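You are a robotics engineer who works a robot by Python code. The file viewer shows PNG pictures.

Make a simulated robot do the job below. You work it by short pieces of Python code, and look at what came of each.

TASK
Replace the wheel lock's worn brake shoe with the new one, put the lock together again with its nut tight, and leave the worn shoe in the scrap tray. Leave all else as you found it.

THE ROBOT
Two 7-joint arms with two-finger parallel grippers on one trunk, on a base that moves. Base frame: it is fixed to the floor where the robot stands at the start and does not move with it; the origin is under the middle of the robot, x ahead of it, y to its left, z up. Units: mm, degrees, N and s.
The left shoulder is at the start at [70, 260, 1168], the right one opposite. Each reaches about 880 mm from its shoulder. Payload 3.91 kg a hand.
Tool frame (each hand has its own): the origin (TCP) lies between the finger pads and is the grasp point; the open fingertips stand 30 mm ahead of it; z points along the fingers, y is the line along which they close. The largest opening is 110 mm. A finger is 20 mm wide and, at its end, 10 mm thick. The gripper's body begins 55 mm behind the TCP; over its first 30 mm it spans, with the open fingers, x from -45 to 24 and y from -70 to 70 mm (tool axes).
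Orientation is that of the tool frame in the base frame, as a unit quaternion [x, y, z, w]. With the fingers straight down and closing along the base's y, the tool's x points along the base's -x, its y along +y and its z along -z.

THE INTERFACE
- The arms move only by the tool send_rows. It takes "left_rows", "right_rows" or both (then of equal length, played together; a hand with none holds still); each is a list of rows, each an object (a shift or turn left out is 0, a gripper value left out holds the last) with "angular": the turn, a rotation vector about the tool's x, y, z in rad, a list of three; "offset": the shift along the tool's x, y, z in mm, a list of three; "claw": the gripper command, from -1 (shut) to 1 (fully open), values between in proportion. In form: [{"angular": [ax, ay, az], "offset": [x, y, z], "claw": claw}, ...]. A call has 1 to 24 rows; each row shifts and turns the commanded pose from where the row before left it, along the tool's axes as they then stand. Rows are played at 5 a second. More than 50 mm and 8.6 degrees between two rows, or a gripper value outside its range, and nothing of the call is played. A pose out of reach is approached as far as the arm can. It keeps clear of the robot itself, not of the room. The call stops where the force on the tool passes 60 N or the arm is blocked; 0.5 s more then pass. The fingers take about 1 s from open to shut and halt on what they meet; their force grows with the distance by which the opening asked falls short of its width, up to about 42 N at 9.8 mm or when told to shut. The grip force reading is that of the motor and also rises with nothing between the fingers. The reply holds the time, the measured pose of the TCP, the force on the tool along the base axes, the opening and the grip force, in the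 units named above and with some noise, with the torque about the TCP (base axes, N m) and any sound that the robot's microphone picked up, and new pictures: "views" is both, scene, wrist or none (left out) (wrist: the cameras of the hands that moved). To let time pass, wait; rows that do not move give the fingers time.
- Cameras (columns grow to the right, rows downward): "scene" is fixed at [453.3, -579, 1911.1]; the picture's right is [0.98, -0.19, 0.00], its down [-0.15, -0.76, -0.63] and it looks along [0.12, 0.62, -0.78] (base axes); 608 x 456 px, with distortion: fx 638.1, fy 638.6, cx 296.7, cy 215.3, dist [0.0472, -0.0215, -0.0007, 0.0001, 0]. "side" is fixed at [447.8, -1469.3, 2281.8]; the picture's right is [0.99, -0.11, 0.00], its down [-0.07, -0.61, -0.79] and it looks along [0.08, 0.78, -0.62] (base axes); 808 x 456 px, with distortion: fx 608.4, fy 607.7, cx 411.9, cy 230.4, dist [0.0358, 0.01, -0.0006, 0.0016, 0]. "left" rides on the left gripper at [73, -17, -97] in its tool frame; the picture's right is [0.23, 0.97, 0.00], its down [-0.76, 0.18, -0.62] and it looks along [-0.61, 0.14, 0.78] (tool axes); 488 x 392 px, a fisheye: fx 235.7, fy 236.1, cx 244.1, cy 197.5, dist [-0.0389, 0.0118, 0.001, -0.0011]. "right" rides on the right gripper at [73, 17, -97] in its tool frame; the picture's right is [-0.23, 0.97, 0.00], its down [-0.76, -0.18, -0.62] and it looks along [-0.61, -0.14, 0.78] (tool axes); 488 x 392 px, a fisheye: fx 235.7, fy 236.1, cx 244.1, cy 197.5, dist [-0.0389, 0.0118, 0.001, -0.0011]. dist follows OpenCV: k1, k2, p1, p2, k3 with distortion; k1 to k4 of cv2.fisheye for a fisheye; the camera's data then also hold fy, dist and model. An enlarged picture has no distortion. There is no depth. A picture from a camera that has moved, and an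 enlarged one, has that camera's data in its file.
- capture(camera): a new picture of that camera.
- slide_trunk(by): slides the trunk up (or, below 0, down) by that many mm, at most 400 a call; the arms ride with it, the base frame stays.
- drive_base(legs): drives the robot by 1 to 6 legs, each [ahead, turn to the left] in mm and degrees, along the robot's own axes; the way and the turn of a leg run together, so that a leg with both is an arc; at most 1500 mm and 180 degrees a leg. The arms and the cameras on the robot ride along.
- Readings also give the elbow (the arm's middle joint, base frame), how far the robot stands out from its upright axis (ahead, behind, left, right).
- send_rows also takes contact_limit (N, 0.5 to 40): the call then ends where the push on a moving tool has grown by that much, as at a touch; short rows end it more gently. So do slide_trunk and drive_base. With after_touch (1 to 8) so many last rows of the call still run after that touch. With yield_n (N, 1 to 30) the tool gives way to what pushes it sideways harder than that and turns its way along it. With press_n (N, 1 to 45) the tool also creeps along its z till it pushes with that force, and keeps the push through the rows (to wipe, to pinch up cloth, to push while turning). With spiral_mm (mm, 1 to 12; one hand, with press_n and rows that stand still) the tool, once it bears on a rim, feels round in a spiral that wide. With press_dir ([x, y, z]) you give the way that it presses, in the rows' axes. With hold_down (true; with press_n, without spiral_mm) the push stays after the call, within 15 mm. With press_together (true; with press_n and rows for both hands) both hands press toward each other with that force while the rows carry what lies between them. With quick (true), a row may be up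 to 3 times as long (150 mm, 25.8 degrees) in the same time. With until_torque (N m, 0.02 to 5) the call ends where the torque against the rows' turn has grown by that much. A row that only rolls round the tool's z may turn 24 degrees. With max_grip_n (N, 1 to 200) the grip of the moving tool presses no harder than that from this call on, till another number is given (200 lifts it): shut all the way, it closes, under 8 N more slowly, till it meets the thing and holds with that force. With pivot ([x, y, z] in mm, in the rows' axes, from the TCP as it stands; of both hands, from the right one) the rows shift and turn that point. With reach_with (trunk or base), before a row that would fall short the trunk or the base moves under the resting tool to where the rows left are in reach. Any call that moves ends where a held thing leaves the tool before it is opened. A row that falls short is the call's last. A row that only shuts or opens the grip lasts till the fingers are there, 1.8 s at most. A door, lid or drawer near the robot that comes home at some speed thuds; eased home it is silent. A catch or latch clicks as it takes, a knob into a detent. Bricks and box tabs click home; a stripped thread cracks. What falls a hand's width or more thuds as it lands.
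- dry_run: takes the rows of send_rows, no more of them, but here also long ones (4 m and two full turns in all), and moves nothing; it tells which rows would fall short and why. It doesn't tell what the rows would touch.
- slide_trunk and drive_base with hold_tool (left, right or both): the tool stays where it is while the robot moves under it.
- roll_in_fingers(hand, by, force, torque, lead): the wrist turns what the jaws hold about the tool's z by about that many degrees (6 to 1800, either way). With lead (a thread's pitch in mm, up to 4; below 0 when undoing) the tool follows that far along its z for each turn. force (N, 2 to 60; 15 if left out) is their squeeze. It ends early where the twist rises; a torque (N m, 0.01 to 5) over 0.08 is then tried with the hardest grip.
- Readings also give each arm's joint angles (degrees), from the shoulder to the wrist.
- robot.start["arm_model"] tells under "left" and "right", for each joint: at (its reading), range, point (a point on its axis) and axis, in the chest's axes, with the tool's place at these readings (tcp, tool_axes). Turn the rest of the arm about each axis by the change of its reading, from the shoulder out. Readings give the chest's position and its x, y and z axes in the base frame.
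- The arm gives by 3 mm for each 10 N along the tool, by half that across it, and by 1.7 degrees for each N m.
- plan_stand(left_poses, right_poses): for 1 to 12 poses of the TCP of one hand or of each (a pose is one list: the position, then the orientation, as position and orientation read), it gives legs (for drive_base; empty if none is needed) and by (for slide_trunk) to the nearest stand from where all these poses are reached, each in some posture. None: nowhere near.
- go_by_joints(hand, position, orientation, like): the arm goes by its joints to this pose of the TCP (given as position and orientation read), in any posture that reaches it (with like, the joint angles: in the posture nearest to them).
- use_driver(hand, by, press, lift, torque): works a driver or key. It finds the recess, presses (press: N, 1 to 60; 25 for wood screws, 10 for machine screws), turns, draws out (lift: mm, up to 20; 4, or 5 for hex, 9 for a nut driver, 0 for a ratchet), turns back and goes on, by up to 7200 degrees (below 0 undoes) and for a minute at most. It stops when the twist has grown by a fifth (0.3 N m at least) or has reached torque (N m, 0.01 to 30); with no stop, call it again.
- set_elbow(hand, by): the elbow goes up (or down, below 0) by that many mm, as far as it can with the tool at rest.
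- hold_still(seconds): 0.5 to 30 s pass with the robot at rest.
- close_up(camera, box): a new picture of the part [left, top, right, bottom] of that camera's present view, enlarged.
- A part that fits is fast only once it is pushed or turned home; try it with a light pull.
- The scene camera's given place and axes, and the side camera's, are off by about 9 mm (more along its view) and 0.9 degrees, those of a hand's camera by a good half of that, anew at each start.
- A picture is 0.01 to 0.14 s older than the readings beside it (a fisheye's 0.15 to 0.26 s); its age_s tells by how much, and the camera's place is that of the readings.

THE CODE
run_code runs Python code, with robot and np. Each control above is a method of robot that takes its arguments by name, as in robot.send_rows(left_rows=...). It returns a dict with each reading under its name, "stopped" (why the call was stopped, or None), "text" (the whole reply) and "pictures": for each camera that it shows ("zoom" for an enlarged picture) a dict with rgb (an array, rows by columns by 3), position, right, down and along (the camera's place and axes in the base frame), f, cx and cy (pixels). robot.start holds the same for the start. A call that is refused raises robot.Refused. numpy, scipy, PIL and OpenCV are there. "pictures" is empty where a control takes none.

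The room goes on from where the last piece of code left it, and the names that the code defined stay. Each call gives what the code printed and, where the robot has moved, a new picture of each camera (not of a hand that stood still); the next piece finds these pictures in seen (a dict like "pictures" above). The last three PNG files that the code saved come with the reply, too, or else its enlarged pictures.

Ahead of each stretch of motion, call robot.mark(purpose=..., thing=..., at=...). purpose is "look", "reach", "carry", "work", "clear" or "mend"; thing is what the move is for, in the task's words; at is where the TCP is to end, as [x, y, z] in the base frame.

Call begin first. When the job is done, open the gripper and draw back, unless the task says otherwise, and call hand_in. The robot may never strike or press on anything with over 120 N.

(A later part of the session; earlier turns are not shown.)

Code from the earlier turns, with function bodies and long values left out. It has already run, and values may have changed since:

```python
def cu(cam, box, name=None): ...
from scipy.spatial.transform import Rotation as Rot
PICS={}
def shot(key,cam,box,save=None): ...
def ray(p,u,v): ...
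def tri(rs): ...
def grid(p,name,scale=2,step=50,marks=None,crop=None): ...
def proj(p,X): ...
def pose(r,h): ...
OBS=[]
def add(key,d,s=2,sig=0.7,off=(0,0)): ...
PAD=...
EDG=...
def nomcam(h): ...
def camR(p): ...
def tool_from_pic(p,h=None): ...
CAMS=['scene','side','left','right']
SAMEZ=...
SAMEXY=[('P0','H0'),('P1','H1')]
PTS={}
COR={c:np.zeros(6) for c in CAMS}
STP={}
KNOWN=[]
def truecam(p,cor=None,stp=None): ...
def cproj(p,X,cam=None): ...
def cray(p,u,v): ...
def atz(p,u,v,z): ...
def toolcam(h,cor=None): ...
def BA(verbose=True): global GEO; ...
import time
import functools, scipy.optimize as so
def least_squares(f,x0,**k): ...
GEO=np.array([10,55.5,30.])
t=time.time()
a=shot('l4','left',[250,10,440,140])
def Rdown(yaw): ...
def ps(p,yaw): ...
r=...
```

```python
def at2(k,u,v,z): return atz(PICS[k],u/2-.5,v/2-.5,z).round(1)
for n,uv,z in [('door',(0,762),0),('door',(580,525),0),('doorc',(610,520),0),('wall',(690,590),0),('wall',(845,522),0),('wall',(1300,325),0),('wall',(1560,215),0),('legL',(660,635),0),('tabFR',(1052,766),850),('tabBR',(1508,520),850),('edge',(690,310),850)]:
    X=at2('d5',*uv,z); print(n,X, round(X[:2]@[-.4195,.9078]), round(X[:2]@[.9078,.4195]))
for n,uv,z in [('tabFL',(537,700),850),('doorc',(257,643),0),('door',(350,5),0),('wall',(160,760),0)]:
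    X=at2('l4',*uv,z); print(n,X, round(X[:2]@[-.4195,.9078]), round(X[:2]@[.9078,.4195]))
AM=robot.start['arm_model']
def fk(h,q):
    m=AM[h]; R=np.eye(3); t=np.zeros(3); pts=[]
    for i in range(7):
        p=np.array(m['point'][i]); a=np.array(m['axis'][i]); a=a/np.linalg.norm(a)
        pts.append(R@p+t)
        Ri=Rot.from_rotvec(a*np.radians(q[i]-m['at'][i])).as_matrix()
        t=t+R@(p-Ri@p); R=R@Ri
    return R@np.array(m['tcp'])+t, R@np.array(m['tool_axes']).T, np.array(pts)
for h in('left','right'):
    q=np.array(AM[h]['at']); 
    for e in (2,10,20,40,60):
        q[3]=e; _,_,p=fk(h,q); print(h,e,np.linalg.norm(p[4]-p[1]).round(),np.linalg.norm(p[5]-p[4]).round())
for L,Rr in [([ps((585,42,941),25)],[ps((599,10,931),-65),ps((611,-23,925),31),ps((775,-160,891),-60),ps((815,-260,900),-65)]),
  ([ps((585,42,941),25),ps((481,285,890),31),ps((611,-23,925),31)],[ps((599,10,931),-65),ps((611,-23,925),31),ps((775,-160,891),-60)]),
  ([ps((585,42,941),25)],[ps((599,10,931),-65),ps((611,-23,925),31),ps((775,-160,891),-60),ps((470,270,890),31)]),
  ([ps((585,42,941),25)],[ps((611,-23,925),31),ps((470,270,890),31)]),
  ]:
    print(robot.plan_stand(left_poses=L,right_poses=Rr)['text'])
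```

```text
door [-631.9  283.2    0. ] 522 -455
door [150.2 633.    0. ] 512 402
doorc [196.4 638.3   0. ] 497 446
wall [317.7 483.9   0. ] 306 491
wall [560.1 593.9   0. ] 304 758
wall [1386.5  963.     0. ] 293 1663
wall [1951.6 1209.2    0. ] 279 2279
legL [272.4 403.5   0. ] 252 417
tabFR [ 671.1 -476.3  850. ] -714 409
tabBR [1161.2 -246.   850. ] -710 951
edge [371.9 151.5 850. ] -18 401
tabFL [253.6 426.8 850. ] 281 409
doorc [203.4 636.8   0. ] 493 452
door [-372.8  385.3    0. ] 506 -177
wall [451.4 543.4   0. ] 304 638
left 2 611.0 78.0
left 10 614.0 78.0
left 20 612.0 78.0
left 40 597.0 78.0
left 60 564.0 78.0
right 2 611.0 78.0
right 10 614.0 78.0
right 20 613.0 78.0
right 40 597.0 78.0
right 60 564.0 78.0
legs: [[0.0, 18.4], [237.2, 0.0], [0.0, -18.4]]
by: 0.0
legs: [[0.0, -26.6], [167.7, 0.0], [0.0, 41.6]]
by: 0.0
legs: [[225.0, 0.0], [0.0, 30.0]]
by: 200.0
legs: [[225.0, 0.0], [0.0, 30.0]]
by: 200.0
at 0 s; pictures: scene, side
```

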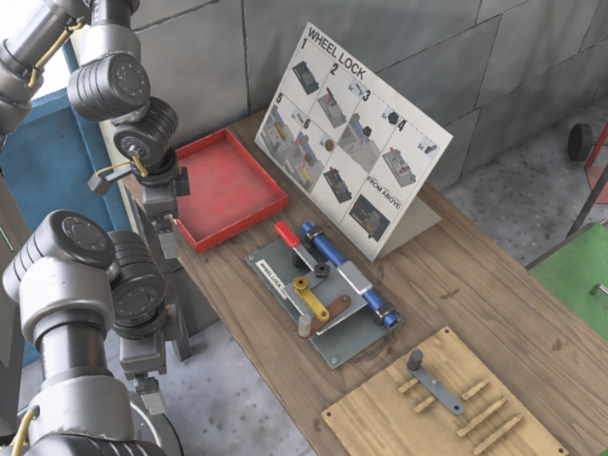

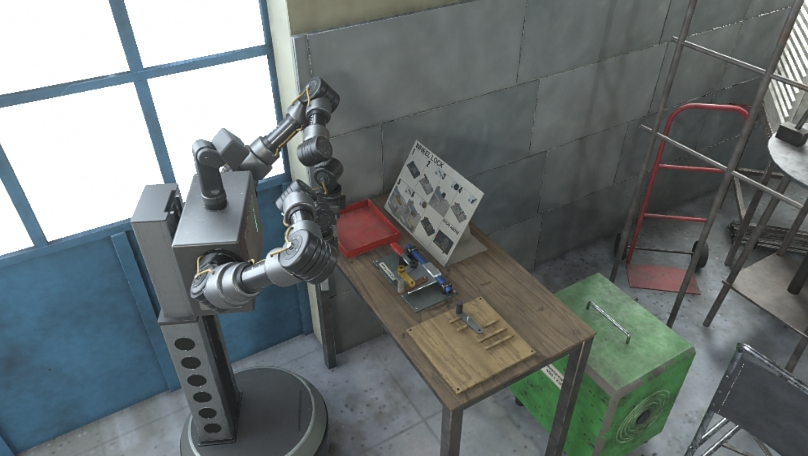

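```python
TH=24.8
EA=np.array([np.cos(np.radians(TH)),np.sin(np.radians(TH)),0]); EB=np.array([-EA[1],EA[0],0]); EZ=np.array([0,0,1.])
def W(a,b,z): return a*EA+b*EB+z*EZ
def AB(X): X=np.array(X,float); return np.array([X@EA,X@EB,X[2]])
def ik(h,P,R,q0,w=0.02):
    rg=np.array(AM[h]['range']); q0=np.clip(q0,rg[:,0]+2.1,rg[:,1]-2.1)
    def f(q):
        p,r,_=fk(h,q); return np.r_[p-P,Rot.from_matrix(r@R.T).as_rotvec()*300,(q-q0)*w]
    s=so.least_squares(f,q0,bounds=(rg[:,0]+2,rg[:,1]-2),max_nfev=40)
    return s.x,np.linalg.norm(s.fun[:6])
def simpath(h,stand,way,zc=1168):
    a,b,hd=stand; Rc=Rot.from_euler('z',hd,degrees=True).as_matrix(); C=np.array([a,b,zc])
    q=np.array(AM[h]['at']); p,r,_=fk(h,q); cur=np.r_[Rc@p+C,hd]
    for nm,wp in way:
        wp=np.array(wp,float); n=int(max(np.linalg.norm(wp[:3]-cur[:3])/40,abs(wp[3]-cur[3])/12))+1; em=0
        for i in range(1,n+1):
            x=cur+(wp-cur)*i/n; q,e=ik(h,Rc.T@(x[:3]-C),Rc.T@Rdown(x[3]),q); em=max(em,e)
        cur=wp; print('  ',h,nm,q.round(0),'err',round(em,1),'elbow',(Rc@fk(h,q)[2][3]+C).round())
for stand in [(120,-230,0),(100,-200,-10)]:
    print('N',stand)
    simpath('left',stand,[('nut',(548,-207,941,45)),('nut+',(548,-207,941,135)),('down',(440,-130,882,90)),('worn',(545,-277,925,6)),('tray',(540,70,890,90))])
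    simpath('right',stand,[('link',(548,-242,931,-90)),('rail',(630,-580,900,-90)),('new',(636,-470,891,-85)),('jig',(545,-277,925,6))])
for stand in [(150,-370,0),(150,-300,-15)]:
    print('P',stand)
    simpath('right',stand,[('nut',(548,-207,941,-90)),('nut+',(548,-207,941,0)),('park',(420,-620,1000,-45))])
    simpath('left',stand,[('link',(548,-242,931,90)),('down',(440,-200,881,90)),('worn',(545,-277,925,186)),('tray',(540,70,890,180)),('new',(636,-470,891,95)),('jig',(545,-277,925,186))])
```

```text
N (120, -230, 0)
   left nut [ 111.    2. -110.  111.  -65.   13. -117.] err 0.0 elbow [ 547.   15. 1295.]
   left nut+ [ 106.    3. -103.  110.  -73.   11.  -28.] err 0.0 elbow [ 556.   22. 1269.]
   left down [ 100.    8. -108.  139.  -71.   -6.  -51.] err 0.0 elbow [ 564.   52. 1227.]
   left worn [ 108.   -8. -108.  100.  -66.   14. -156.] err 0.0 elbow [ 545.  -53. 1273.]
   left tray [ 107.   45. -118.  127.  -70.   -0. -101.] err 0.0 elbow [ 469.  278. 1237.]
   right link [ 102.    2. -100.  108.  -78.    9.  -74.] err 0.0 elbow [ 562. -474. 1242.]
   right rail [ 103.   46. -112.  103.  -76.    6. -124.] err 0.0 elbow [ 468. -743. 1220.]
   right new [ 100.   32. -109.  104.  -75.    5. -114.] err 0.0 elbow [ 522. -668. 1216.]
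   right jig [ 105.    7. -105.  114.  -72.    8. -169.] err 0.0 elbow [ 558. -503. 1259.]
N (100, -200, -10)
   left nut [ 111.    9. -111.  114.  -66.   12. -112.] err 0.0 elbow [ 571.   14. 1294.]
   left nut+ [ 107.   10. -105.  113.  -72.   11.  -23.] err 0.0 elbow [ 578.   19. 1271.]
   left down [ 101.   12. -109.  141.  -71.   -7.  -44.] err 0.0 elbow [ 589.   32. 1227.]
   left worn [ 107.   -1. -109.  102.  -67.   13. -151.] err 0.0 elbow [ 566.  -54. 1272.]
   left tray [ 109.   54. -120.  133.  -72.   -2.  -94.] err 0.0 elbow [ 498.  288. 1232.]
   right link [ 102.   -5. -101.   96.  -77.   11.  -89.] err 0.0 elbow [ 496. -469. 1242.]
   right rail [ 102.   30. -115.   84.  -72.   13. -136.] err 0.0 elbow [ 427. -688. 1228.]
   right new [ 100.   18. -112.   86.  -72.   11. -128.] err 0.0 elbow [ 466. -623. 1222.]
   right jig [ 128.  -14. -140.  106.  -25.   22. -170.] err 0.0 elbow [ 440. -410. 1370.]
P (150, -370, 0)
   right nut [100. -21. -94.  82. -82.  10. -76.] err 17.1 elbow [ 557. -466. 1225.]
   right nut+ [ 100.  -21.  -94.   82.  -82.   10. -166.] err 17.1 elbow [ 557. -466. 1225.]
   right park [ 144.   25. -145.  142.  -38.   21. -126.] err 77.4 elbow [ 446. -773. 1438.]
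   left link [ 111.   17. -112.  129.  -65.    6.  -71.] err 0.0 elbow [ 569.  -26. 1291.]
   left down [ 120.    1. -145.  142.  -31.  -11.  -63.] err 30.0 elbow [ 559. -124. 1337.]
   left worn [ 130.   -4. -142.  127.  -26.    8.   31.] err 20.0 elbow [ 523. -153. 1393.]
   left tray [ 126.   62. -145.  124.  -63.    2.  -36.] err 0.0 elbow [ 390.  217. 1261.]
   left new [ 110.  -21. -126.   78.  -51.   26.  -72.] err 0.0 elbow [ 550. -267. 1269.]
   left jig [ 112.   10. -114.  126.  -61.    7.   28.] err 0.0 elbow [ 574.  -69. 1299.]
P (150, -300, -15)
   right nut [100. -21. -92.  89. -79.   9. -84.] err 42.4 elbow [ 518. -498. 1227.]
   right nut+ [ 104.  -21.  -96.   91.  -73.   12. -170.] err 43.4 elbow [ 514. -497. 1248.]
   right park [ 144.   23. -145.  142.  -38.   14. -140.] err 14.6 elbow [ 338. -758. 1438.]
   left link [ 113.   21. -114.  137.  -64.    4.  -53.] err 0.0 elbow [ 641.  -50. 1297.]
   left down [ 119.   -4. -145.  142.  -29.  -11.  -44.] err 56.2 elbow [ 604. -195. 1328.]
   left worn [ 132.   -1. -145.  133.  -25.    4.   45.] err 46.4 elbow [ 567. -170. 1401.]
   left tray [ 136.   83. -144.  141.  -81.   -3.  -19.] err 23.0 elbow [ 441.  278. 1196.]
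   left new [ 111.  -13. -129.   84.  -48.   25.  -61.] err 6.6 elbow [ 591. -261. 1279.]
   left jig [ 116.   13. -119.  133.  -57.    4.   45.] err 0.0 elbow [ 633.  -98. 1317.]
at 0 s; pictures: none, as the robot has not moved
```

```python
def fray(p,u,v):
    K=np.array([[p['f'],0,p['cx']],[0,p['fy'],p['cy']],[0,0,1]]); x=(u-p['cx'])/p['f']; y=(v-p['cy'])/p['fy']; td=np.hypot(x,y); t=td
    k=p['dist']
    for _ in range(30): t=td/(1+k[0]*t**2+k[1]*t**4+k[2]*t**6+k[3]*t**8)
    pos,R=truecam(p); return pos,R@np.array([np.sin(t)*x/td,np.sin(t)*y/td,np.cos(t)])
p=dict(robot.start['pictures']['right']);p['cam']='right'
for uv in [(88,34),(45,108),(27,158),(211,121)]:
    o,d=fray(p,*uv); X=o-d*o[2]/d[2]; print(uv,X.round(),AB(X).round())
a=shot('r4','right',[0,10,170,300]); grid(a,'a.png')
for stand in [(20,-290,5),(40,-280,3)]:
    print('N',stand)
    simpath('left',stand,[('nut',(548,-207,941,45)),('nut+',(548,-207,941,135)),('down',(475,-110,882,60)),('worn',(503,-282,945,45)),('mid',(510,-100,1000,45)),('mid',(510,0,1000,45)),('tray',(500,60,900,45))])
    simpath('right',stand,[('link',(548,-242,931,-90)),('board',(520,-460,891,-180)),('new',(636,-470,891,-265)),('jig',(545,-277,925,-174))])
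```

```text
(88, 34) [ -96. -963.    0.] [-491. -834.    0.]
(45, 108) [  161. -1538.     0.] [ -499. -1464.     0.]
(27, 158) [  411. -2072.     0.] [ -496. -2053.     0.]
(211, 121) [ 676. -432.    0.] [ 433. -676.    0.]
N (20, -290, 5)
   left nut [ 110.    2. -116.   88.  -66.   20. -143.] err 0.0 elbow [ 429.  -11. 1283.]
   left nut+ [ 103.    3. -104.   85.  -78.   14.  -58.] err 0.0 elbow [ 438.    0. 1245.]
   left down [ 102.   19. -113.  112.  -68.    4. -124.] err 0.0 elbow [ 419.  102. 1233.]
   left worn [ 108.   -6. -108.   90.  -70.   18. -134.] err 0.0 elbow [ 429.  -62. 1274.]
   left mid [ 116.   20. -110.  105.  -73.   20. -145.] err 0.0 elbow [ 392.  104. 1316.]
   left mid [ 118.   32. -115.  107.  -74.   19. -157.] err 0.0 elbow [ 354.  177. 1312.]
   left tray [ 108.   39. -121.  107.  -68.    8. -165.] err 0.0 elbow [ 346.  219. 1249.]
   right link [ 101.   -2. -103.   80.  -79.   13.  -93.] err 0.0 elbow [ 478. -466. 1234.]
   right board [ 95.  32. -99. 111. -82.   1.  -6.] err 0.0 elbow [ 464. -685. 1190.]
   right new [  94.   25. -101.   77.  -82.    6.   53.] err 0.0 elbow [ 478. -642. 1187.]
   right jig [ 101.    3. -104.   87.  -78.   12.   -7.] err 0.0 elbow [ 484. -502. 1233.]
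N (40, -280, 3)
   left nut [ 110.    4. -114.   95.  -66.   18. -137.] err 0.0 elbow [ 457.    1. 1286.]
   left nut+ [ 104.    6. -104.   93.  -77.   13.  -51.] err 0.0 elbow [ 465.   12. 1251.]
   left down [ 102.   20. -113.  118.  -68.    2. -117.] err 0.0 elbow [ 449.  107. 1234.]
   left worn [ 108.   -4. -107.   96.  -70.   16. -128.] err 0.0 elbow [ 458.  -56. 1276.]
   left mid [ 116.   22. -109.  112.  -73.   19. -139.] err 0.0 elbow [ 419.  116. 1317.]
   left mid [ 118.   35. -113.  114.  -75.   18. -151.] err 0.0 elbow [ 377.  195. 1311.]
   left tray [ 108.   43. -120.  114.  -69.    5. -160.] err 0.0 elbow [ 367.  238. 1245.]
   right link [ 101.   -3. -102.   84.  -78.   13.  -90.] err 0.0 elbow [ 491. -469. 1236.]
   right board [ 95.  31. -99. 114. -82.   1.  -4.] err 0.0 elbow [ 471. -687. 1190.]
   right new [  94.   25. -100.   82.  -82.    5.   55.] err 0.0 elbow [ 485. -648. 1188.]
   right jig [ 101.    3. -102.   91.  -78.   11.   -5.] err 0.0 elbow [ 496. -505. 1233.]
at 0 s; pictures: a.png
```

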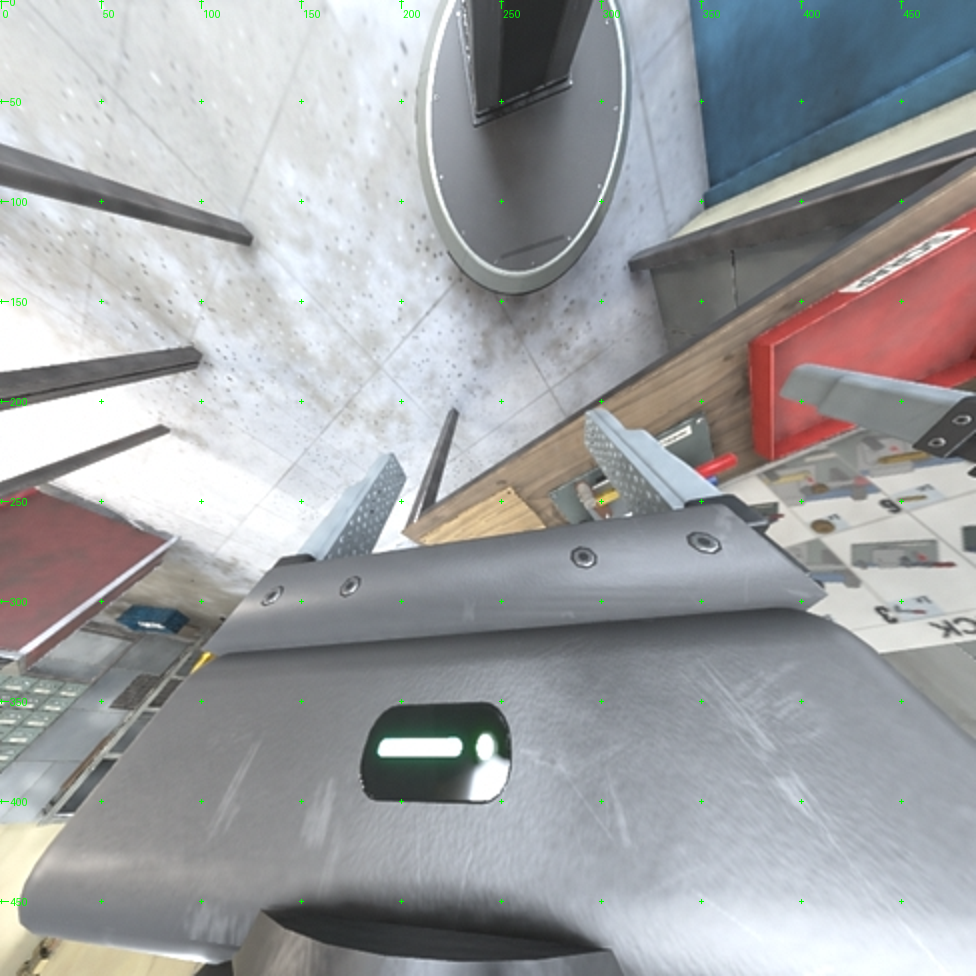

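```python
LAST=dict(robot.start); NSTOP=[0]; LOG=[]
def got(r,show=('left','right')):
    LAST.update({k:v for k,v in r.items() if k!='pictures'}); NSTOP[0]+=1; LOG.append({k:v for k,v in r.items() if k!='pictures'})
    print('t',r.get('clock'),'stopped:',r['stopped'],{k:v for k,v in r.items() if k not in robot.start})
    for h in show:
        P,R=pose(r,h); print(h,'P',P,'ab',AB(P).round(1)[:2],'yaw',round(np.degrees(np.arctan2(-R[1,0],-R[0,0])),2),'z',R[:2,2].round(4),'F',r[h+'_wrist_force'],'T',r[h+'_ft_torque'],'w',r[h+'_gripper_width'],'g',r[h+'_grasp_force'],'\n   q',r[h+'_joint angles'],'elbow ab',AB(r[h+'_elbow']).round(),'chest',r['chest position'])
    return r
_shot=shot
def shot(key,cam,box,save=None):
    p=_shot(key,cam,box,save); p['stop']=NSTOP[0]; return p
robot.mark(purpose='reach',thing="the wheel lock's nut",at=[585,42,941])
r=got(robot.drive_base(legs=[[0,-60.4],[287,0],[0,88.3]]))
print(r['text'])
```

```text
t 8.5 stopped: None {}
left P [ 419.4   23.3 1082.4] ab [ 390.5 -154.8] yaw 28.49 z [0. 0.] F [-0.5, 0.8, -1.0] T [0.01, -0.01, -0.04] w 110.0 g 0.1 
   q [130.6, 18.0, -100.7, 129.2, -66.0, 31.0, -155.8] elbow ab [ 356.   81. 1405.] chest [143.4, -249.4, 1168.8]
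right P [ 528.9 -232.3 1136.1] ab [ 382.7 -432.7] yaw 28.49 z [-0.0005  0.0019] F [0.0, 0.1, 0.1] T [0.07, -0.02, -0.02] w 110.0 g 0.1 
   q [129.3, 29.3, -84.2, 134.3, -81.5, 41.6, -159.9] elbow ab [ 387. -682. 1389.] chest [143.4, -249.4, 1168.8]
clock: 8.5
left_position: [419.4, 23.3, 1082.4]
left_orientation: [-0.246, 0.969, 0.0, 0.0]
left_wrist_force: [-0.5, 0.8, -1.0]
left_ft_torque: [0.01, -0.01, -0.04]
left_gripper_width: 110.0
left_grasp_force: 0.1
left_joint angles: [130.6, 18.0, -100.7, 129.2, -66.0, 31.0, -155.8]
left_elbow: [289.6, 222.9, 1404.9]
right_position: [528.9, -232.3, 1136.1]
right_orientation: [-0.246, 0.969, 0.001, 0.0]
right_wrist_force: [0.0, 0.1, 0.1]
right_ft_torque: [0.07, -0.02, -0.02]
right_gripper_width: 110.0
right_grasp_force: 0.1
right_joint angles: [129.3, 29.3, -84.2, 134.3, -81.5, 41.6, -159.9]
right_elbow: [637.2, -456.6, 1388.8]
trunk travel left (down, up): [-678.0, 262.0]
robot x, y, heading: [142.0, -247.6, 28.7]
stands out: [430.0, 284.0, 419.0, 484.0]
chest position: [143.4, -249.4, 1168.8]
chest axes: [[0.8794, 0.4761, -0.0002], [-0.4761, 0.8794, 0.0005], [0.0004, -0.0003, 1.0]]
at 9 s; pictures: scene, right, left, side
```

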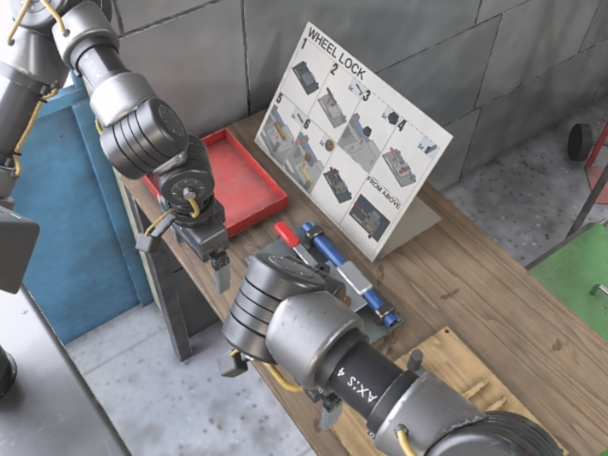

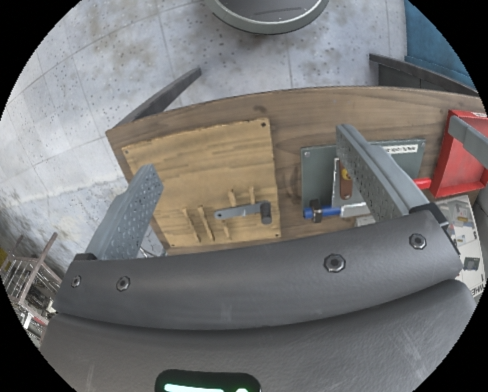

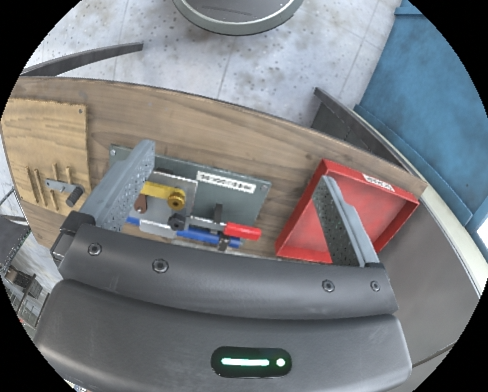

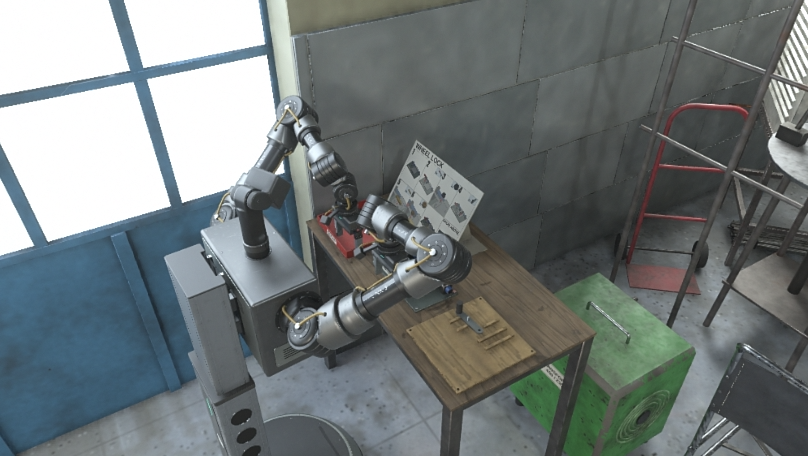

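```python
def pred(k,names=None,s=2):
    p=PICS[k]; H,Wd=p['rgb'].shape[:2]; out={}
    for n in (names or PTS):
        u,v=cproj(p,PTS[n])[0]
        if 0<u<Wd and 0<v<H: out[n]=(round((u+.5)*s),round((v+.5)*s))
    print(k,out)
a=shot('l5','left',[128,165,278,255]); grid(a,'a.png',step=0); pred('l5')
a=shot('r5','right',[175,112,290,252]); grid(a,'b.png',step=0); pred('r5')
a=shot('r6','right',[290,120,430,230]); grid(a,'c.png',step=0); pred('r6')
print(tool_from_pic(PICS['l5']),tool_from_pic(PICS['r5']))
```

```text
l5 {'B1': (892, 354), 'B4': (748, 680), 'G4': (316, 668), 'H0': (114, 477), 'H1': (79, 339), 'K': (360, 576), 'LB1': (845, 335), 'LB2': (826, 381), 'LB3': (497, 246), 'LB4': (485, 300), 'N': (357, 445), 'P0': (106, 493), 'P1': (68, 357), 'PC1': (495, 315), 'PC2': (17, 201), 'PC3': (30, 523), 'T2': (965, 759)}
r5 {'D1': (791, 850), 'D2': (710, 109), 'D4': (89, 925), 'NH': (417, 715), 'NP': (575, 720), 'NS': (724, 753), 'RA1': (616, 552), 'RA2': (633, 637), 'RB1': (483, 570), 'RB2': (505, 653), 'RC1': (442, 773), 'RC2': (475, 876), 'RD1': (282, 673), 'RD2': (365, 888), 'RE1': (175, 687), 'RE2': (268, 898), 'U3': (453, 935)}
r6 {'B1': (875, 322), 'B2': (91, 433), 'B3': (87, 719), 'B4': (719, 646), 'G4': (349, 747), 'H0': (294, 625), 'H1': (306, 525), 'K': (510, 631), 'LB1': (824, 324), 'LB2': (803, 369), 'LB3': (524, 365), 'LB4': (511, 410), 'N': (543, 522), 'P0': (301, 636), 'P1': (314, 536), 'PC1': (590, 400), 'PC2': (240, 449), 'PC3': (214, 684), 'S': (351, 463), 'T2': (965, 643), 'U1': (263, 135), 'U2': (349, 131)}
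(array([ 417.92807724,   22.24850226, 1081.83621512]), array([[-0.87929072, -0.47629892, -0.00129005],
       [-0.47629951,  0.87929133,  0.00016946],
       [ 0.00105362,  0.00076346, -0.99999915]])) (array([ 528.6320896 , -231.39845024, 1136.21468469]), array([[-0.87877252, -0.47725605, -0.0000679 ],
       [-0.47725588,  0.87877207,  0.00098704],
       [-0.0004114 ,  0.00089979, -0.99999951]]))
at 9 s; pictures: a.png, b.png, c.png
```

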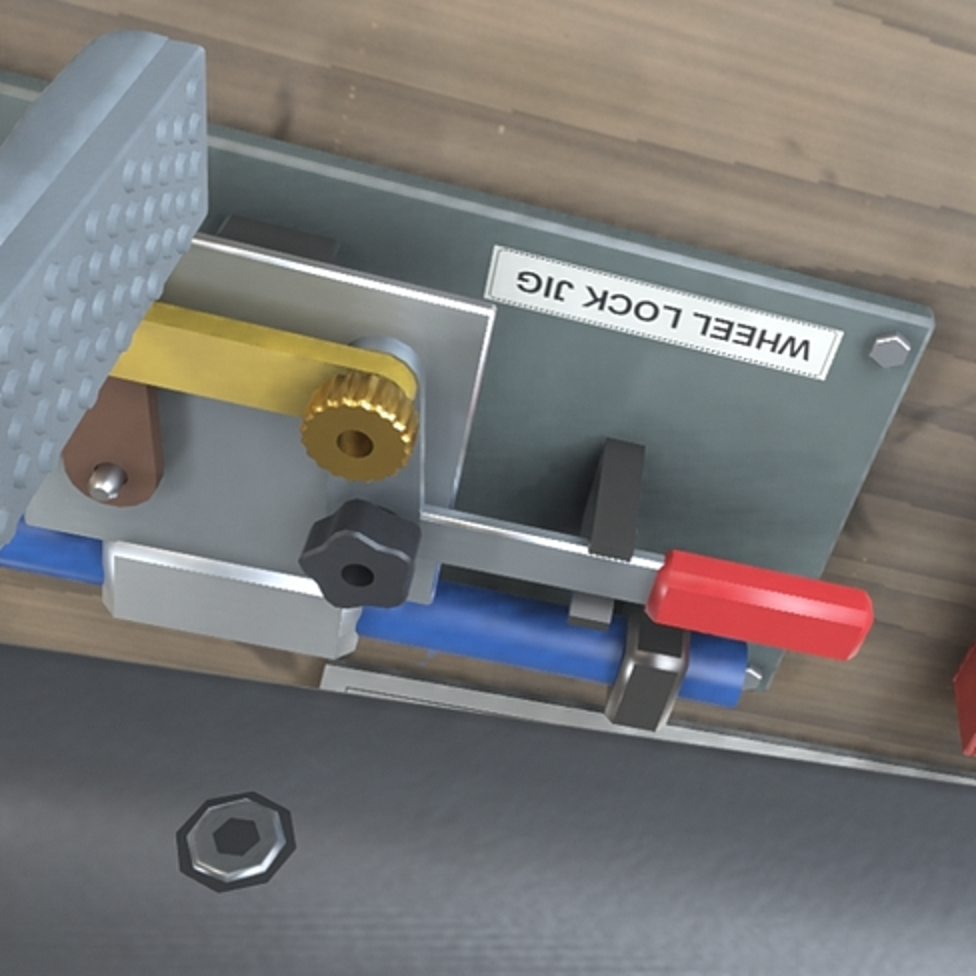

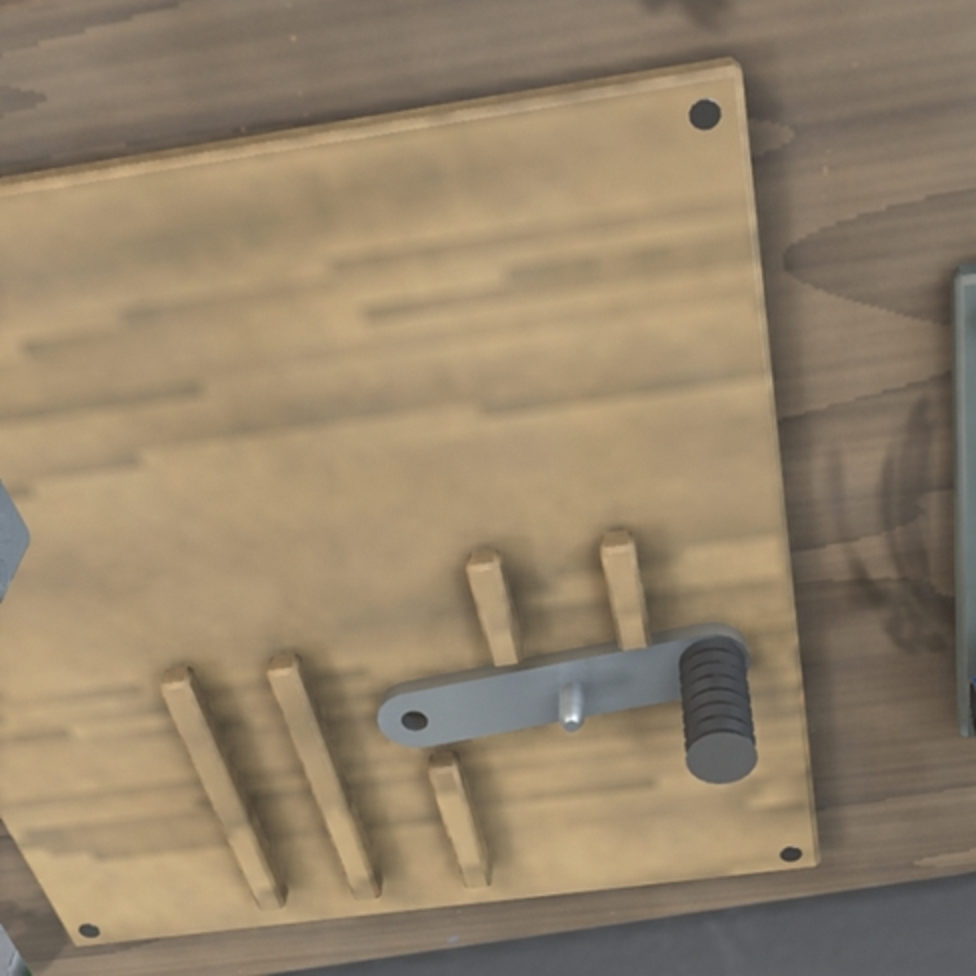

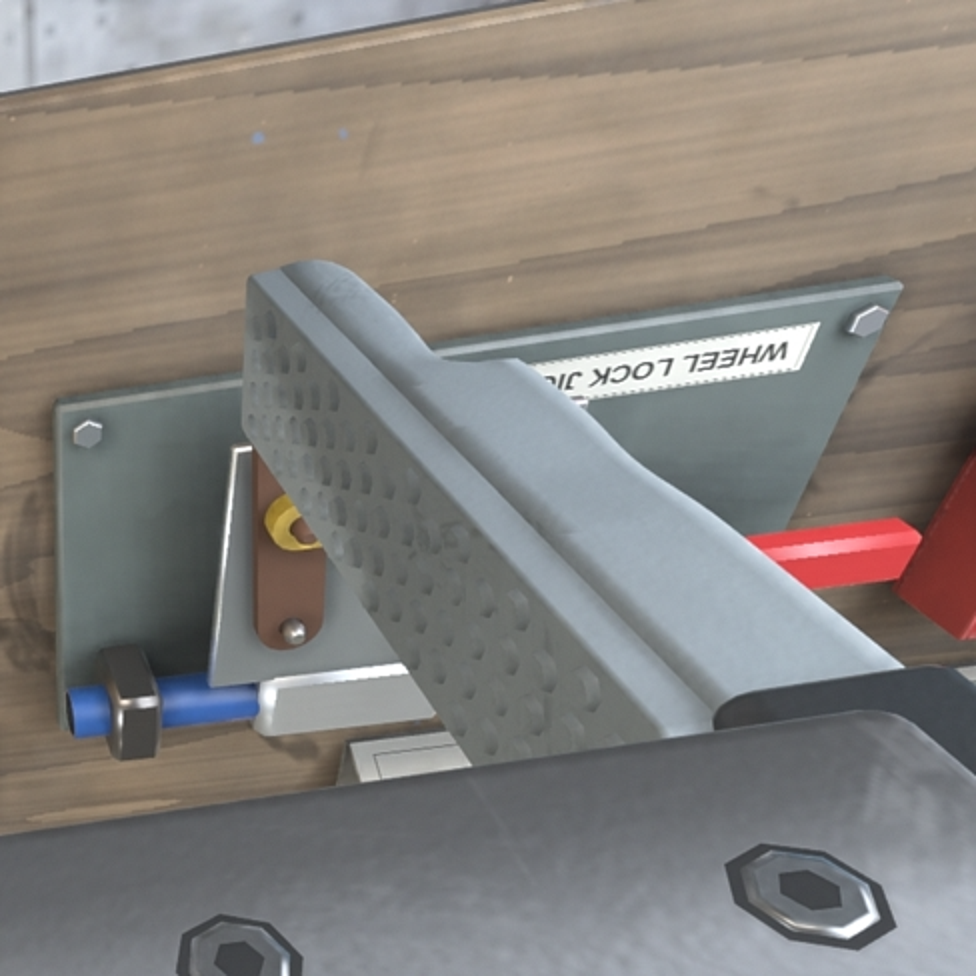

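```python
a=shot('l6','left',[125,168,205,238]); grid(a,'a.png',step=0); pred('l6')
a=shot('r7','right',[205,178,285,243]); grid(a,'b.png',step=0); pred('r7')
a=shot('l7','left',[30,95,150,215]); grid(a,'c.png',step=0); pred('l7')
```

```text
l6 {'G4': (583, 890), 'H0': (227, 552), 'H1': (165, 309), 'K': (660, 727), 'LB3': (902, 145), 'LB4': (882, 239), 'N': (655, 496), 'P0': (211, 581), 'P1': (144, 341), 'PC1': (900, 267), 'PC2': (55, 64), 'PC3': (78, 633), 'S': (5, 168)}
r7 {'D1': (877, 780), 'NH': (190, 532), 'NP': (480, 541), 'NS': (753, 601), 'RA1': (555, 233), 'RA2': (586, 388), 'RB1': (311, 266), 'RB2': (352, 418), 'RC1': (237, 638), 'RC2': (296, 827), 'RD2': (94, 849), 'U3': (256, 936)}
l7 {'B2': (782, 570), 'B3': (810, 837), 'D1': (675, 878), 'D2': (541, 336), 'D4': (56, 763), 'H0': (933, 810), 'H1': (911, 722), 'NH': (339, 693), 'NP': (448, 736), 'NS': (518, 792), 'P0': (928, 820), 'P1': (903, 733), 'PC2': (871, 633), 'PC3': (879, 839), 'RA1': (486, 628), 'RA2': (510, 693), 'RB1': (371, 602), 'RB2': (402, 670), 'RC1': (360, 741), 'RC2': (402, 824), 'RD1': (195, 621), 'RD2': (304, 806), 'RE1': (88, 599), 'RE2': (213, 789), 'S': (853, 671), 'U1': (952, 364), 'U3': (423, 863)}
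at 9 s; pictures: a.png, b.png, c.png
```

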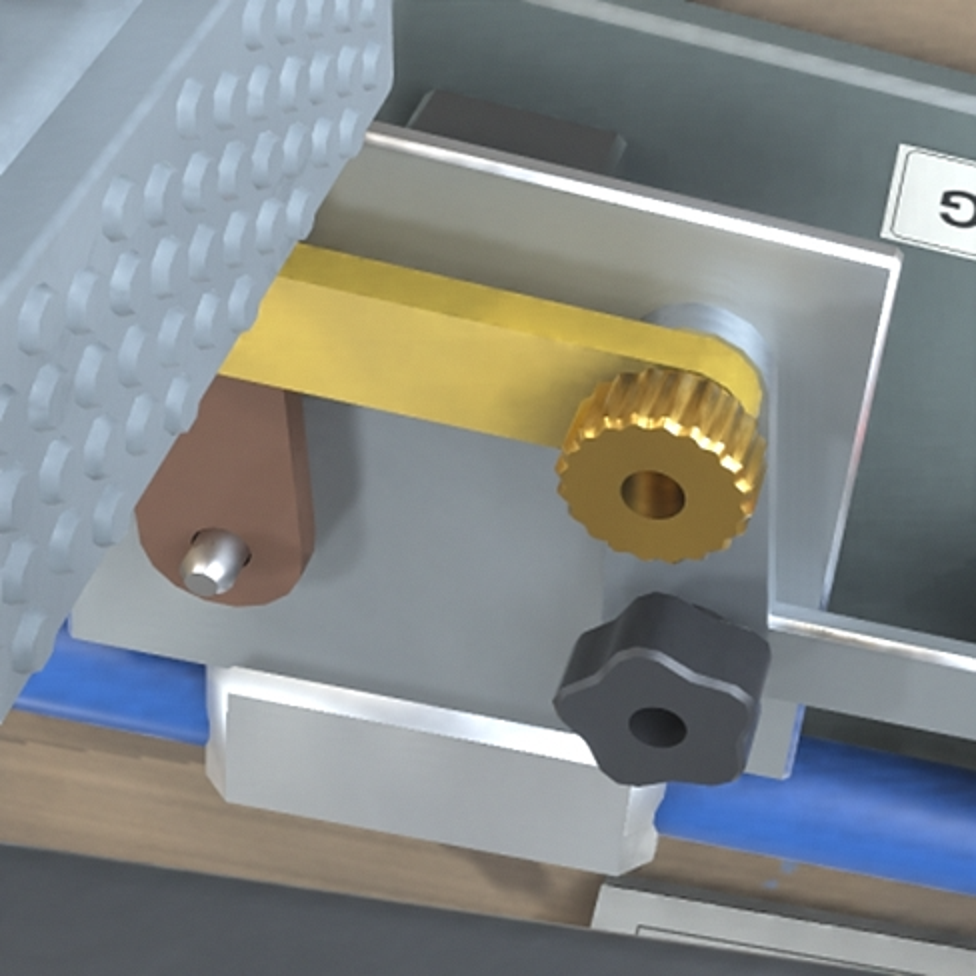

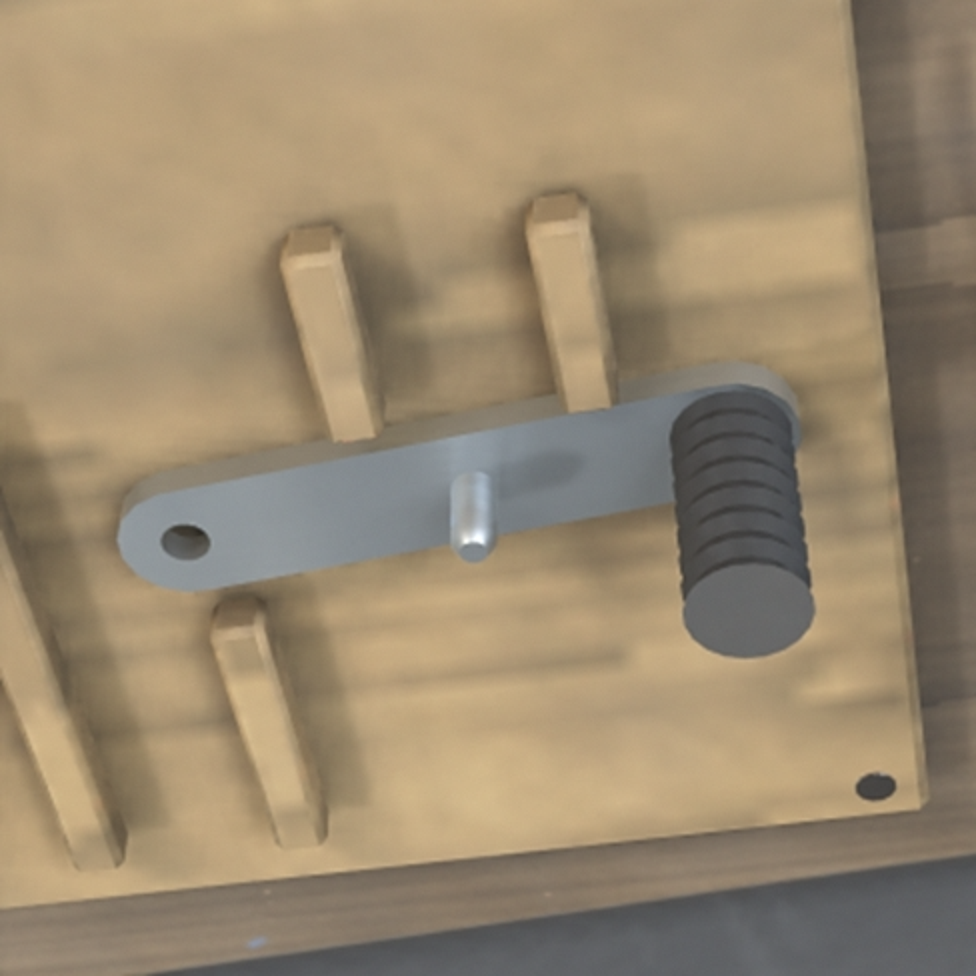

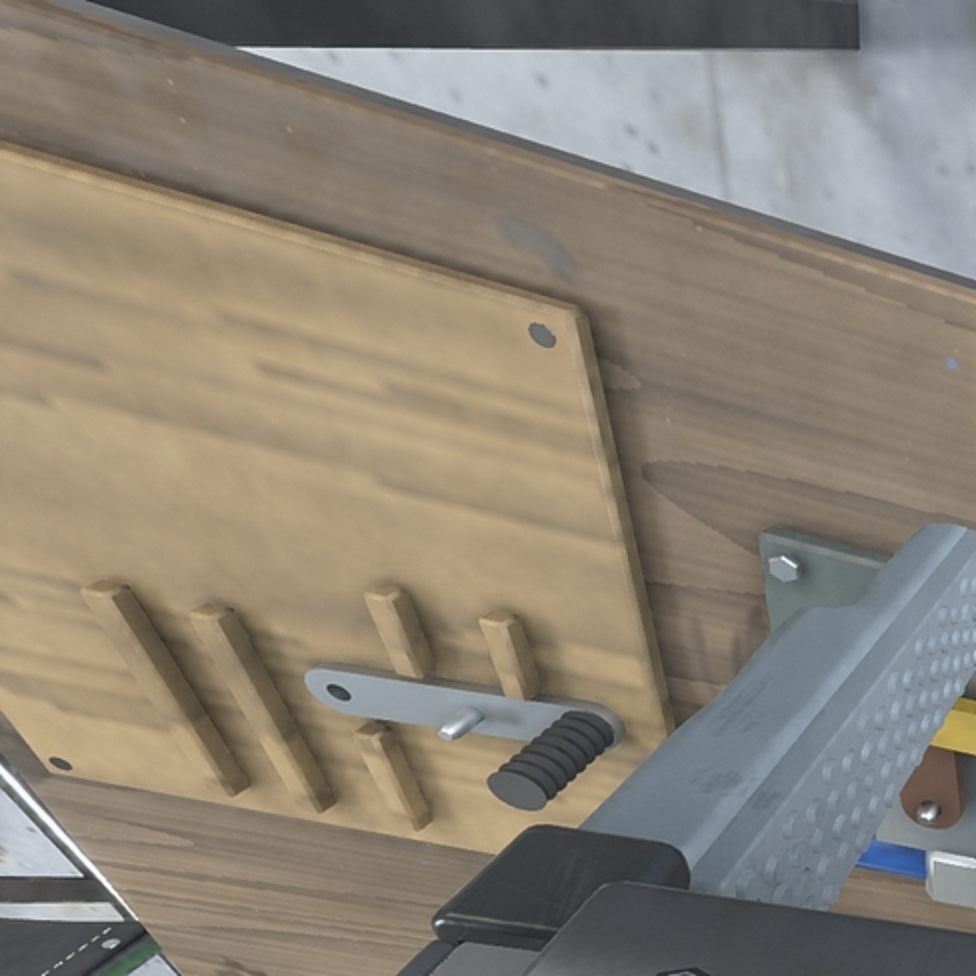

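```python
add('l5',dict(B1=(891,352),LB1=(843,332),LB2=(824,380),LB3=(495,246),LB4=(484,298)))
add('l6',dict(N=(653,495),K=(658,727),P0=(203,582),LB3=(900,144),LB4=(880,237)))
add('l7',dict(D2=(542,335),D4=(60,764),NH=(339,692),NP=(448,734),NS=(517,790),B2=(782,570),U1=(951,363)))
add('r5',dict(D2=(705,114),D1=(791,854),D4=(89,931),U3=(453,939)))
add('r7',dict(NH=(186,542),NP=(474,551),NS=(749,610),D1=(876,786)))
add('r6',dict(B1=(871,320),B2=(88,434),LB1=(820,322),LB2=(799,368),U1=(258,137),U2=(343,133),P0=(296,637)))
BA()
CMD={}
for h,k in (('left','l5'),('right','r5')):
    P,R=tool_from_pic(PICS[k]); CMD[h]=[P,Rot.from_matrix(R).as_matrix(),110.]
def yaw_of(R): return np.degrees(np.arctan2(-R[1,0],-R[0,0]))
def here(h):
    p=dict(robot.capture(camera=h)['pictures'][h]); P,R=tool_from_pic(p,h); return P,Rot.from_matrix(R).as_matrix()
def claw(w): return float(np.clip(w/55-1,-1,1))
from scipy.interpolate import BSpline
def curve(ctrl,n,ease=True):
    ctrl=np.array(ctrl,float); m=len(ctrl); k=min(2,m-1)
    t=np.r_[[0]*k,np.linspace(0,1,m-k+1),[1]*k]; D=BSpline(t,ctrl,k)(np.linspace(0,1,400))
    s=np.r_[0,np.cumsum(np.linalg.norm(np.diff(D,axis=0),axis=1))]+np.linspace(0,1e-6,400)
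    u=np.arange(1,n+1)/n
    if ease: u=0.4*u+0.6*(3*u**2-2*u**3)
    return np.c_[[np.interp(u*s[-1],s,D[:,i]) for i in range(3)]].T,u
def plan(h,via,dyaw=0,n=10,w=None,yspan=(0,1),wspan=(0,1),start=None,yaw=None,tilt=None):
    """poses from the present pose through the control points; ends upright"""
    P0,R0=start or here(h); y0=yaw_of(R0)
    if yaw is not None: dyaw=dyaw+((yaw-y0-dyaw+180)%360-180)
    Ps,u=curve([P0]+list(via),n); e0=Rot.from_matrix(R0@Rdown(y0).T).as_rotvec(); e1=np.zeros(3) if tilt is None else np.array(tilt)
    w0=CMD[h][2]; rows=[];Pp,Rp=P0,R0
    for i,(P,ui) in enumerate(zip(Ps,u)):
        ti=(i+1)/n; f=np.clip((ti-yspan[0])/(yspan[1]-yspan[0]),0,1); f=0.75*f+0.25*(3*f*f-2*f**3)
        R=Rot.from_rotvec(e0*(1-ui)+e1*ui).as_matrix()@Rdown(y0+dyaw*f)
        row=dict(offset=[float(x) for x in Rp.T@(P-Pp)],angular=[float(x) for x in Rot.from_matrix(Rp.T@R).as_rotvec()])
        if w is not None and ti>wspan[0]: row['claw']=claw(w0+(w-w0)*np.clip((ti-wspan[0])/(wspan[1]-wspan[0]),0,1))
        rows.append(row);Pp,Rp=P,R
    print(h,'max step',round(max(np.linalg.norm(r['offset']) for r in rows),1),round(np.degrees(max(np.linalg.norm(r['angular']) for r in rows)),1))
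    return rows
def send(left=None,right=None,**k):
    a={}
    for h,rows in(('left',left),('right',right)):
        if rows:
            a[h+'_rows']=rows
    r=robot.send_rows(**a,**k)
    for h,rows in(('left',left),('right',right)):
        for x in rows or []:
            if 'claw' in x: CMD[h][2]=(x['claw']+1)*55
    hs=[h for h in('left','right') if h+'_rows' in a]; got(r,hs)
    for h in hs:
        P,R=here(h); print('  cam pose',h,P.round(2),round(yaw_of(R),2),R[:2,2].round(4))
    return r
print(here('left'))
rows=plan('left',[PTS['N']+[-15,-5,130],PTS['N']+[0,0,55]],yaw=105,dyaw=75,n=14,w=42)
print(robot.dry_run(left_rows=rows))
```

```text
scene [ 0.4  3.6 13.4] [-0.18  0.26 -0.68] sd [2.9 2.8 2. ] [0.14 0.14 0.1 ]
side [-4.3  4.9 -1.4] [-0.16  0.43 -0.07] sd [3.9 3.7 4.2] [0.1  0.11 0.09]
left [ 3.5 -3.2 -2.6] [-0.21  0.07 -0.1 ] sd [0.2 0.4 1.2] [0.12 0.08 0.07]
right [ 1.1  2.7 12.4] [-0.18 -0.16 -0.24] sd [0.2 0.4 1.1] [0.09 0.09 0.06]
geo [ 9.69 55.14 29.92] cost 34.163717159799106 397
B1 [509.2 154.3 862.2] [0.7 0.7 1.4]
B2 [622.1 -88.9 862.2] [0.8 0.5 1.4]
B3 [757.  -26.6 862.2] [1.1 1.  1.4]
B4 [642.9 216.9 862.2] [1.6 1.2 1.4]
D1 [837.5 -67.  858.1] [1.3 0.8 1.4]
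D2 [ 592.4 -180.7  858.2] [0.8 0.5 1.4]
D3 [ 701.5 -416.5  858.2] [1.7 1.3 1.4]
D4 [ 947.  -302.9  858.2] [1.6 1.  1.4]
G1 [559.5 480.8 857.6] [1.4 8.3 6.9]
G2 [ 695.   552.5 1111.5] [1.7 5.4 3.4]
G3 [ 880.3  175.7 1111.5] [2.  4.  3.4]
G4 [743.8 104.  856.9] [2.3 5.8 6.9]
H0 [660.6   5.2 899.8] [0.9 0.6 1.6]
H1 [615.3 -21.3 907.3] [0.8 0.6 1.6]
K [631.1  68.8 916.9] [0.9 0.6 1.4]
LB1 [514.9 141.4 858.7] [0.8 0.7 1.4]
LB2 [530.8 148.8 858.7] [0.8 0.7 1.4]
LB3 [556.7  50.8 858.7] [0.7 0.5 1.4]
LB4 [573.1  58.4 858.7] [0.8 0.5 1.4]
N [585.8  42.2 923. ] [0.8 0.5 1.3]
NH [ 804.7 -208.6  863.7] [1.2 0.7 1.4]
NP [ 779.2 -163.   879.1] [1.1 0.6 1.4]
NS [ 755.8 -124.4  905.8] [1.1 0.6 1.4]
P0 [660.6   5.3 906.2] [0.9 0.5 1.4]
P1 [615.3 -21.2 914.5] [0.8 0.5 1.3]
PC1 [553.2  54.1 891.5] [0.8 0.7 1.5]
PC2 [601.4 -49.5 891.5] [0.9 0.8 1.5]
PC3 [701.1  -3.2 891.5] [1.  0.9 1.5]
RA1 [ 721.3 -166.7  868. ] [1.3 1.3 1.8]
RA2 [ 750.9 -152.5  868. ] [1.3 1.3 1.8]
RB1 [ 738.3 -202.5  868. ] [1.3 1.2 1.8]
RB2 [ 767.7 -188.3  868. ] [1.4 1.2 1.8]
RC1 [ 823.7 -195.7  868. ] [1.5 1.3 1.8]
RC2 [ 870.3 -173.7  868. ] [1.6 1.3 1.8]
RD1 [ 794.6 -253.2  868. ] [1.4 1.2 1.8]
RD2 [ 887.2 -209.7  868. ] [1.6 1.3 1.8]
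RE1 [ 809.6 -284.8  868. ] [1.5 1.2 1.8]
RE2 [ 901.8 -241.7  868. ] [1.7 1.3 1.8]
S [576.7 -44.6 940.6] [0.8 0.7 1.5]
T1 [405.6 188.9 884.8] [0.9 1.6 2.1]
T2 [603.8 282.  884.9] [1.2 1.9 2.1]
T3 [498.5 505.1 884.8] [1.3 2.5 2.1]
T4 [300.3 410.8 884.8] [1.5 2.9 2.1]
U1 [514.3 -76.2 848.1] [0.7 0.4 1.4]
U2 [505.7 -50.2 848.1] [0.7 0.5 1.4]
U3 [ 927.9 -169.8  848.1] [1.5 0.9 1.4]
pad [ 0.1 -0.2  0.  -1.8  0.1 -0.1  0.3  1.1 -0.2  1.   0.8  0.1 -0.2 -0.1  0.3 -0.5 -0.   0.1 -0.7 -0.5 -0.6  0.2  0.6 -0.9]
('left', 0) [ 0.12  0.08 -0.02] [ 0.01 -0.01  0.04]
('left', 1) [-0.03  0.03  0.11] [-0.02 -0.03  0.01]
('right', 0) [-0.05 -0.16 -0.01] [-0.08 -0.    0.02]
('right', 1) [-0.03  0.05 -0.07] [ 0.04  0.05 -0.05]
(array([ 417.92807724,   22.24850226, 1081.83621512]), array([[-0.87928434, -0.47629547, -0.00129005],
       [-0.47629605,  0.87928496,  0.00016946],
       [ 0.00105361,  0.00076345, -0.99999915]]))
left max step 19.4 6.1
{'stopped': None, 'text': 'every row is in reach', 'every row is in reach': '', 'pictures': {}}
at 9 s; pictures: scene, side
```

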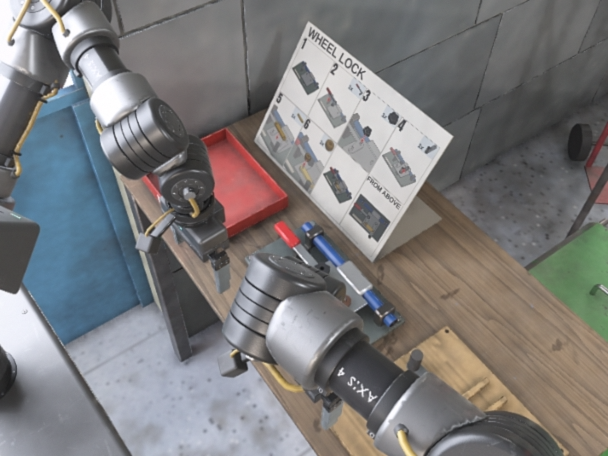

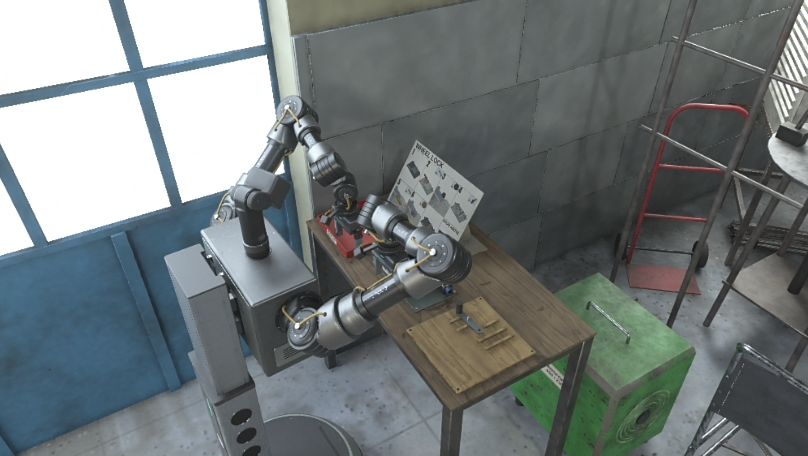

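```python
N=PTS['N'].copy()
robot.mark(purpose='reach',thing="the wheel lock's nut",at=[586,42,941])
r=send(left=plan('left',[N+[-8,-2,140],N+[0,0,46]],yaw=85,dyaw=56,n=10,w=42,wspan=(0,.8)))
def around(key,cam,X,half,name=None,**k):
    p=dict(robot.capture(camera=cam)['pictures'][cam]); p['cam']=cam; pos,R=truecam(p); c=(np.array(X)-pos)@R
    if p.get('model')=='fisheye':
        rr=np.hypot(c[0],c[1]); t=np.arctan2(rr,c[2]); kk=p['dist']; td=t*(1+kk[0]*t**2+kk[1]*t**4+kk[2]*t**6+kk[3]*t**8); u=p['cx']+p['f']*td*c[0]/rr; v=p['cy']+p['f']*td*c[1]/rr; hx=half
    else:
        u,v=cproj(p,X)[0]; hx=half*p['rgb'].shape[1]/p['rgb'].shape[0]
    H,Wd=p['rgb'].shape[:2]
    a=shot(key,cam,[int(max(0,u-hx)),int(max(0,v-half)),int(min(Wd,u+hx)),int(min(H,v+half))])
    if name: grid(a,name,step=0,**k); pred(key)
    return a
around('l8','left',N,45,'a.png'); around('l9','left',N+[0,0,-20],125,'b.png');
```

```text
left max step 28.5 6.3
t 11.1 stopped: None {"left joints allow a turn about the tool's z of": [50.0, -300.0]}
left P [587.2  43.  968.9] ab [ 551.1 -207.3] yaw 85.06 z [ 0.0028 -0.0001] F [0.4, -0.4, 0.0] T [0.0, -0.02, 0.01] w 42.3 g 0.1 
   q [111.3, 3.8, -111.8, 89.7, -69.5, 21.3, -127.6] elbow ab [ 434.   -2. 1297.] chest [142.9, -249.0, 1168.8]
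  cam pose left [585.97  44.28 969.08] 85.04 [ 0.0031 -0.0026]
l8 {'LB3': (816, 314), 'LB4': (625, 366), 'N': (499, 525), 'PC1': (883, 523)}
l9 {'B1': (631, 800), 'B4': (345, 860), 'G4': (78, 635), 'H0': (218, 410), 'H1': (403, 314), 'K': (333, 679), 'LB1': (626, 774), 'LB2': (588, 782), 'LB3': (579, 575), 'LB4': (531, 588), 'N': (499, 629), 'P0': (208, 415), 'P1': (399, 317), 'PC1': (596, 628), 'PC2': (486, 157), 'PC3': (52, 337), 'S': (631, 193), 'T1': (825, 906), 'T2': (410, 975), 'U1': (850, 104), 'U2': (834, 243)}
at 11 s; pictures: scene, left, side, a.png, b.png
```

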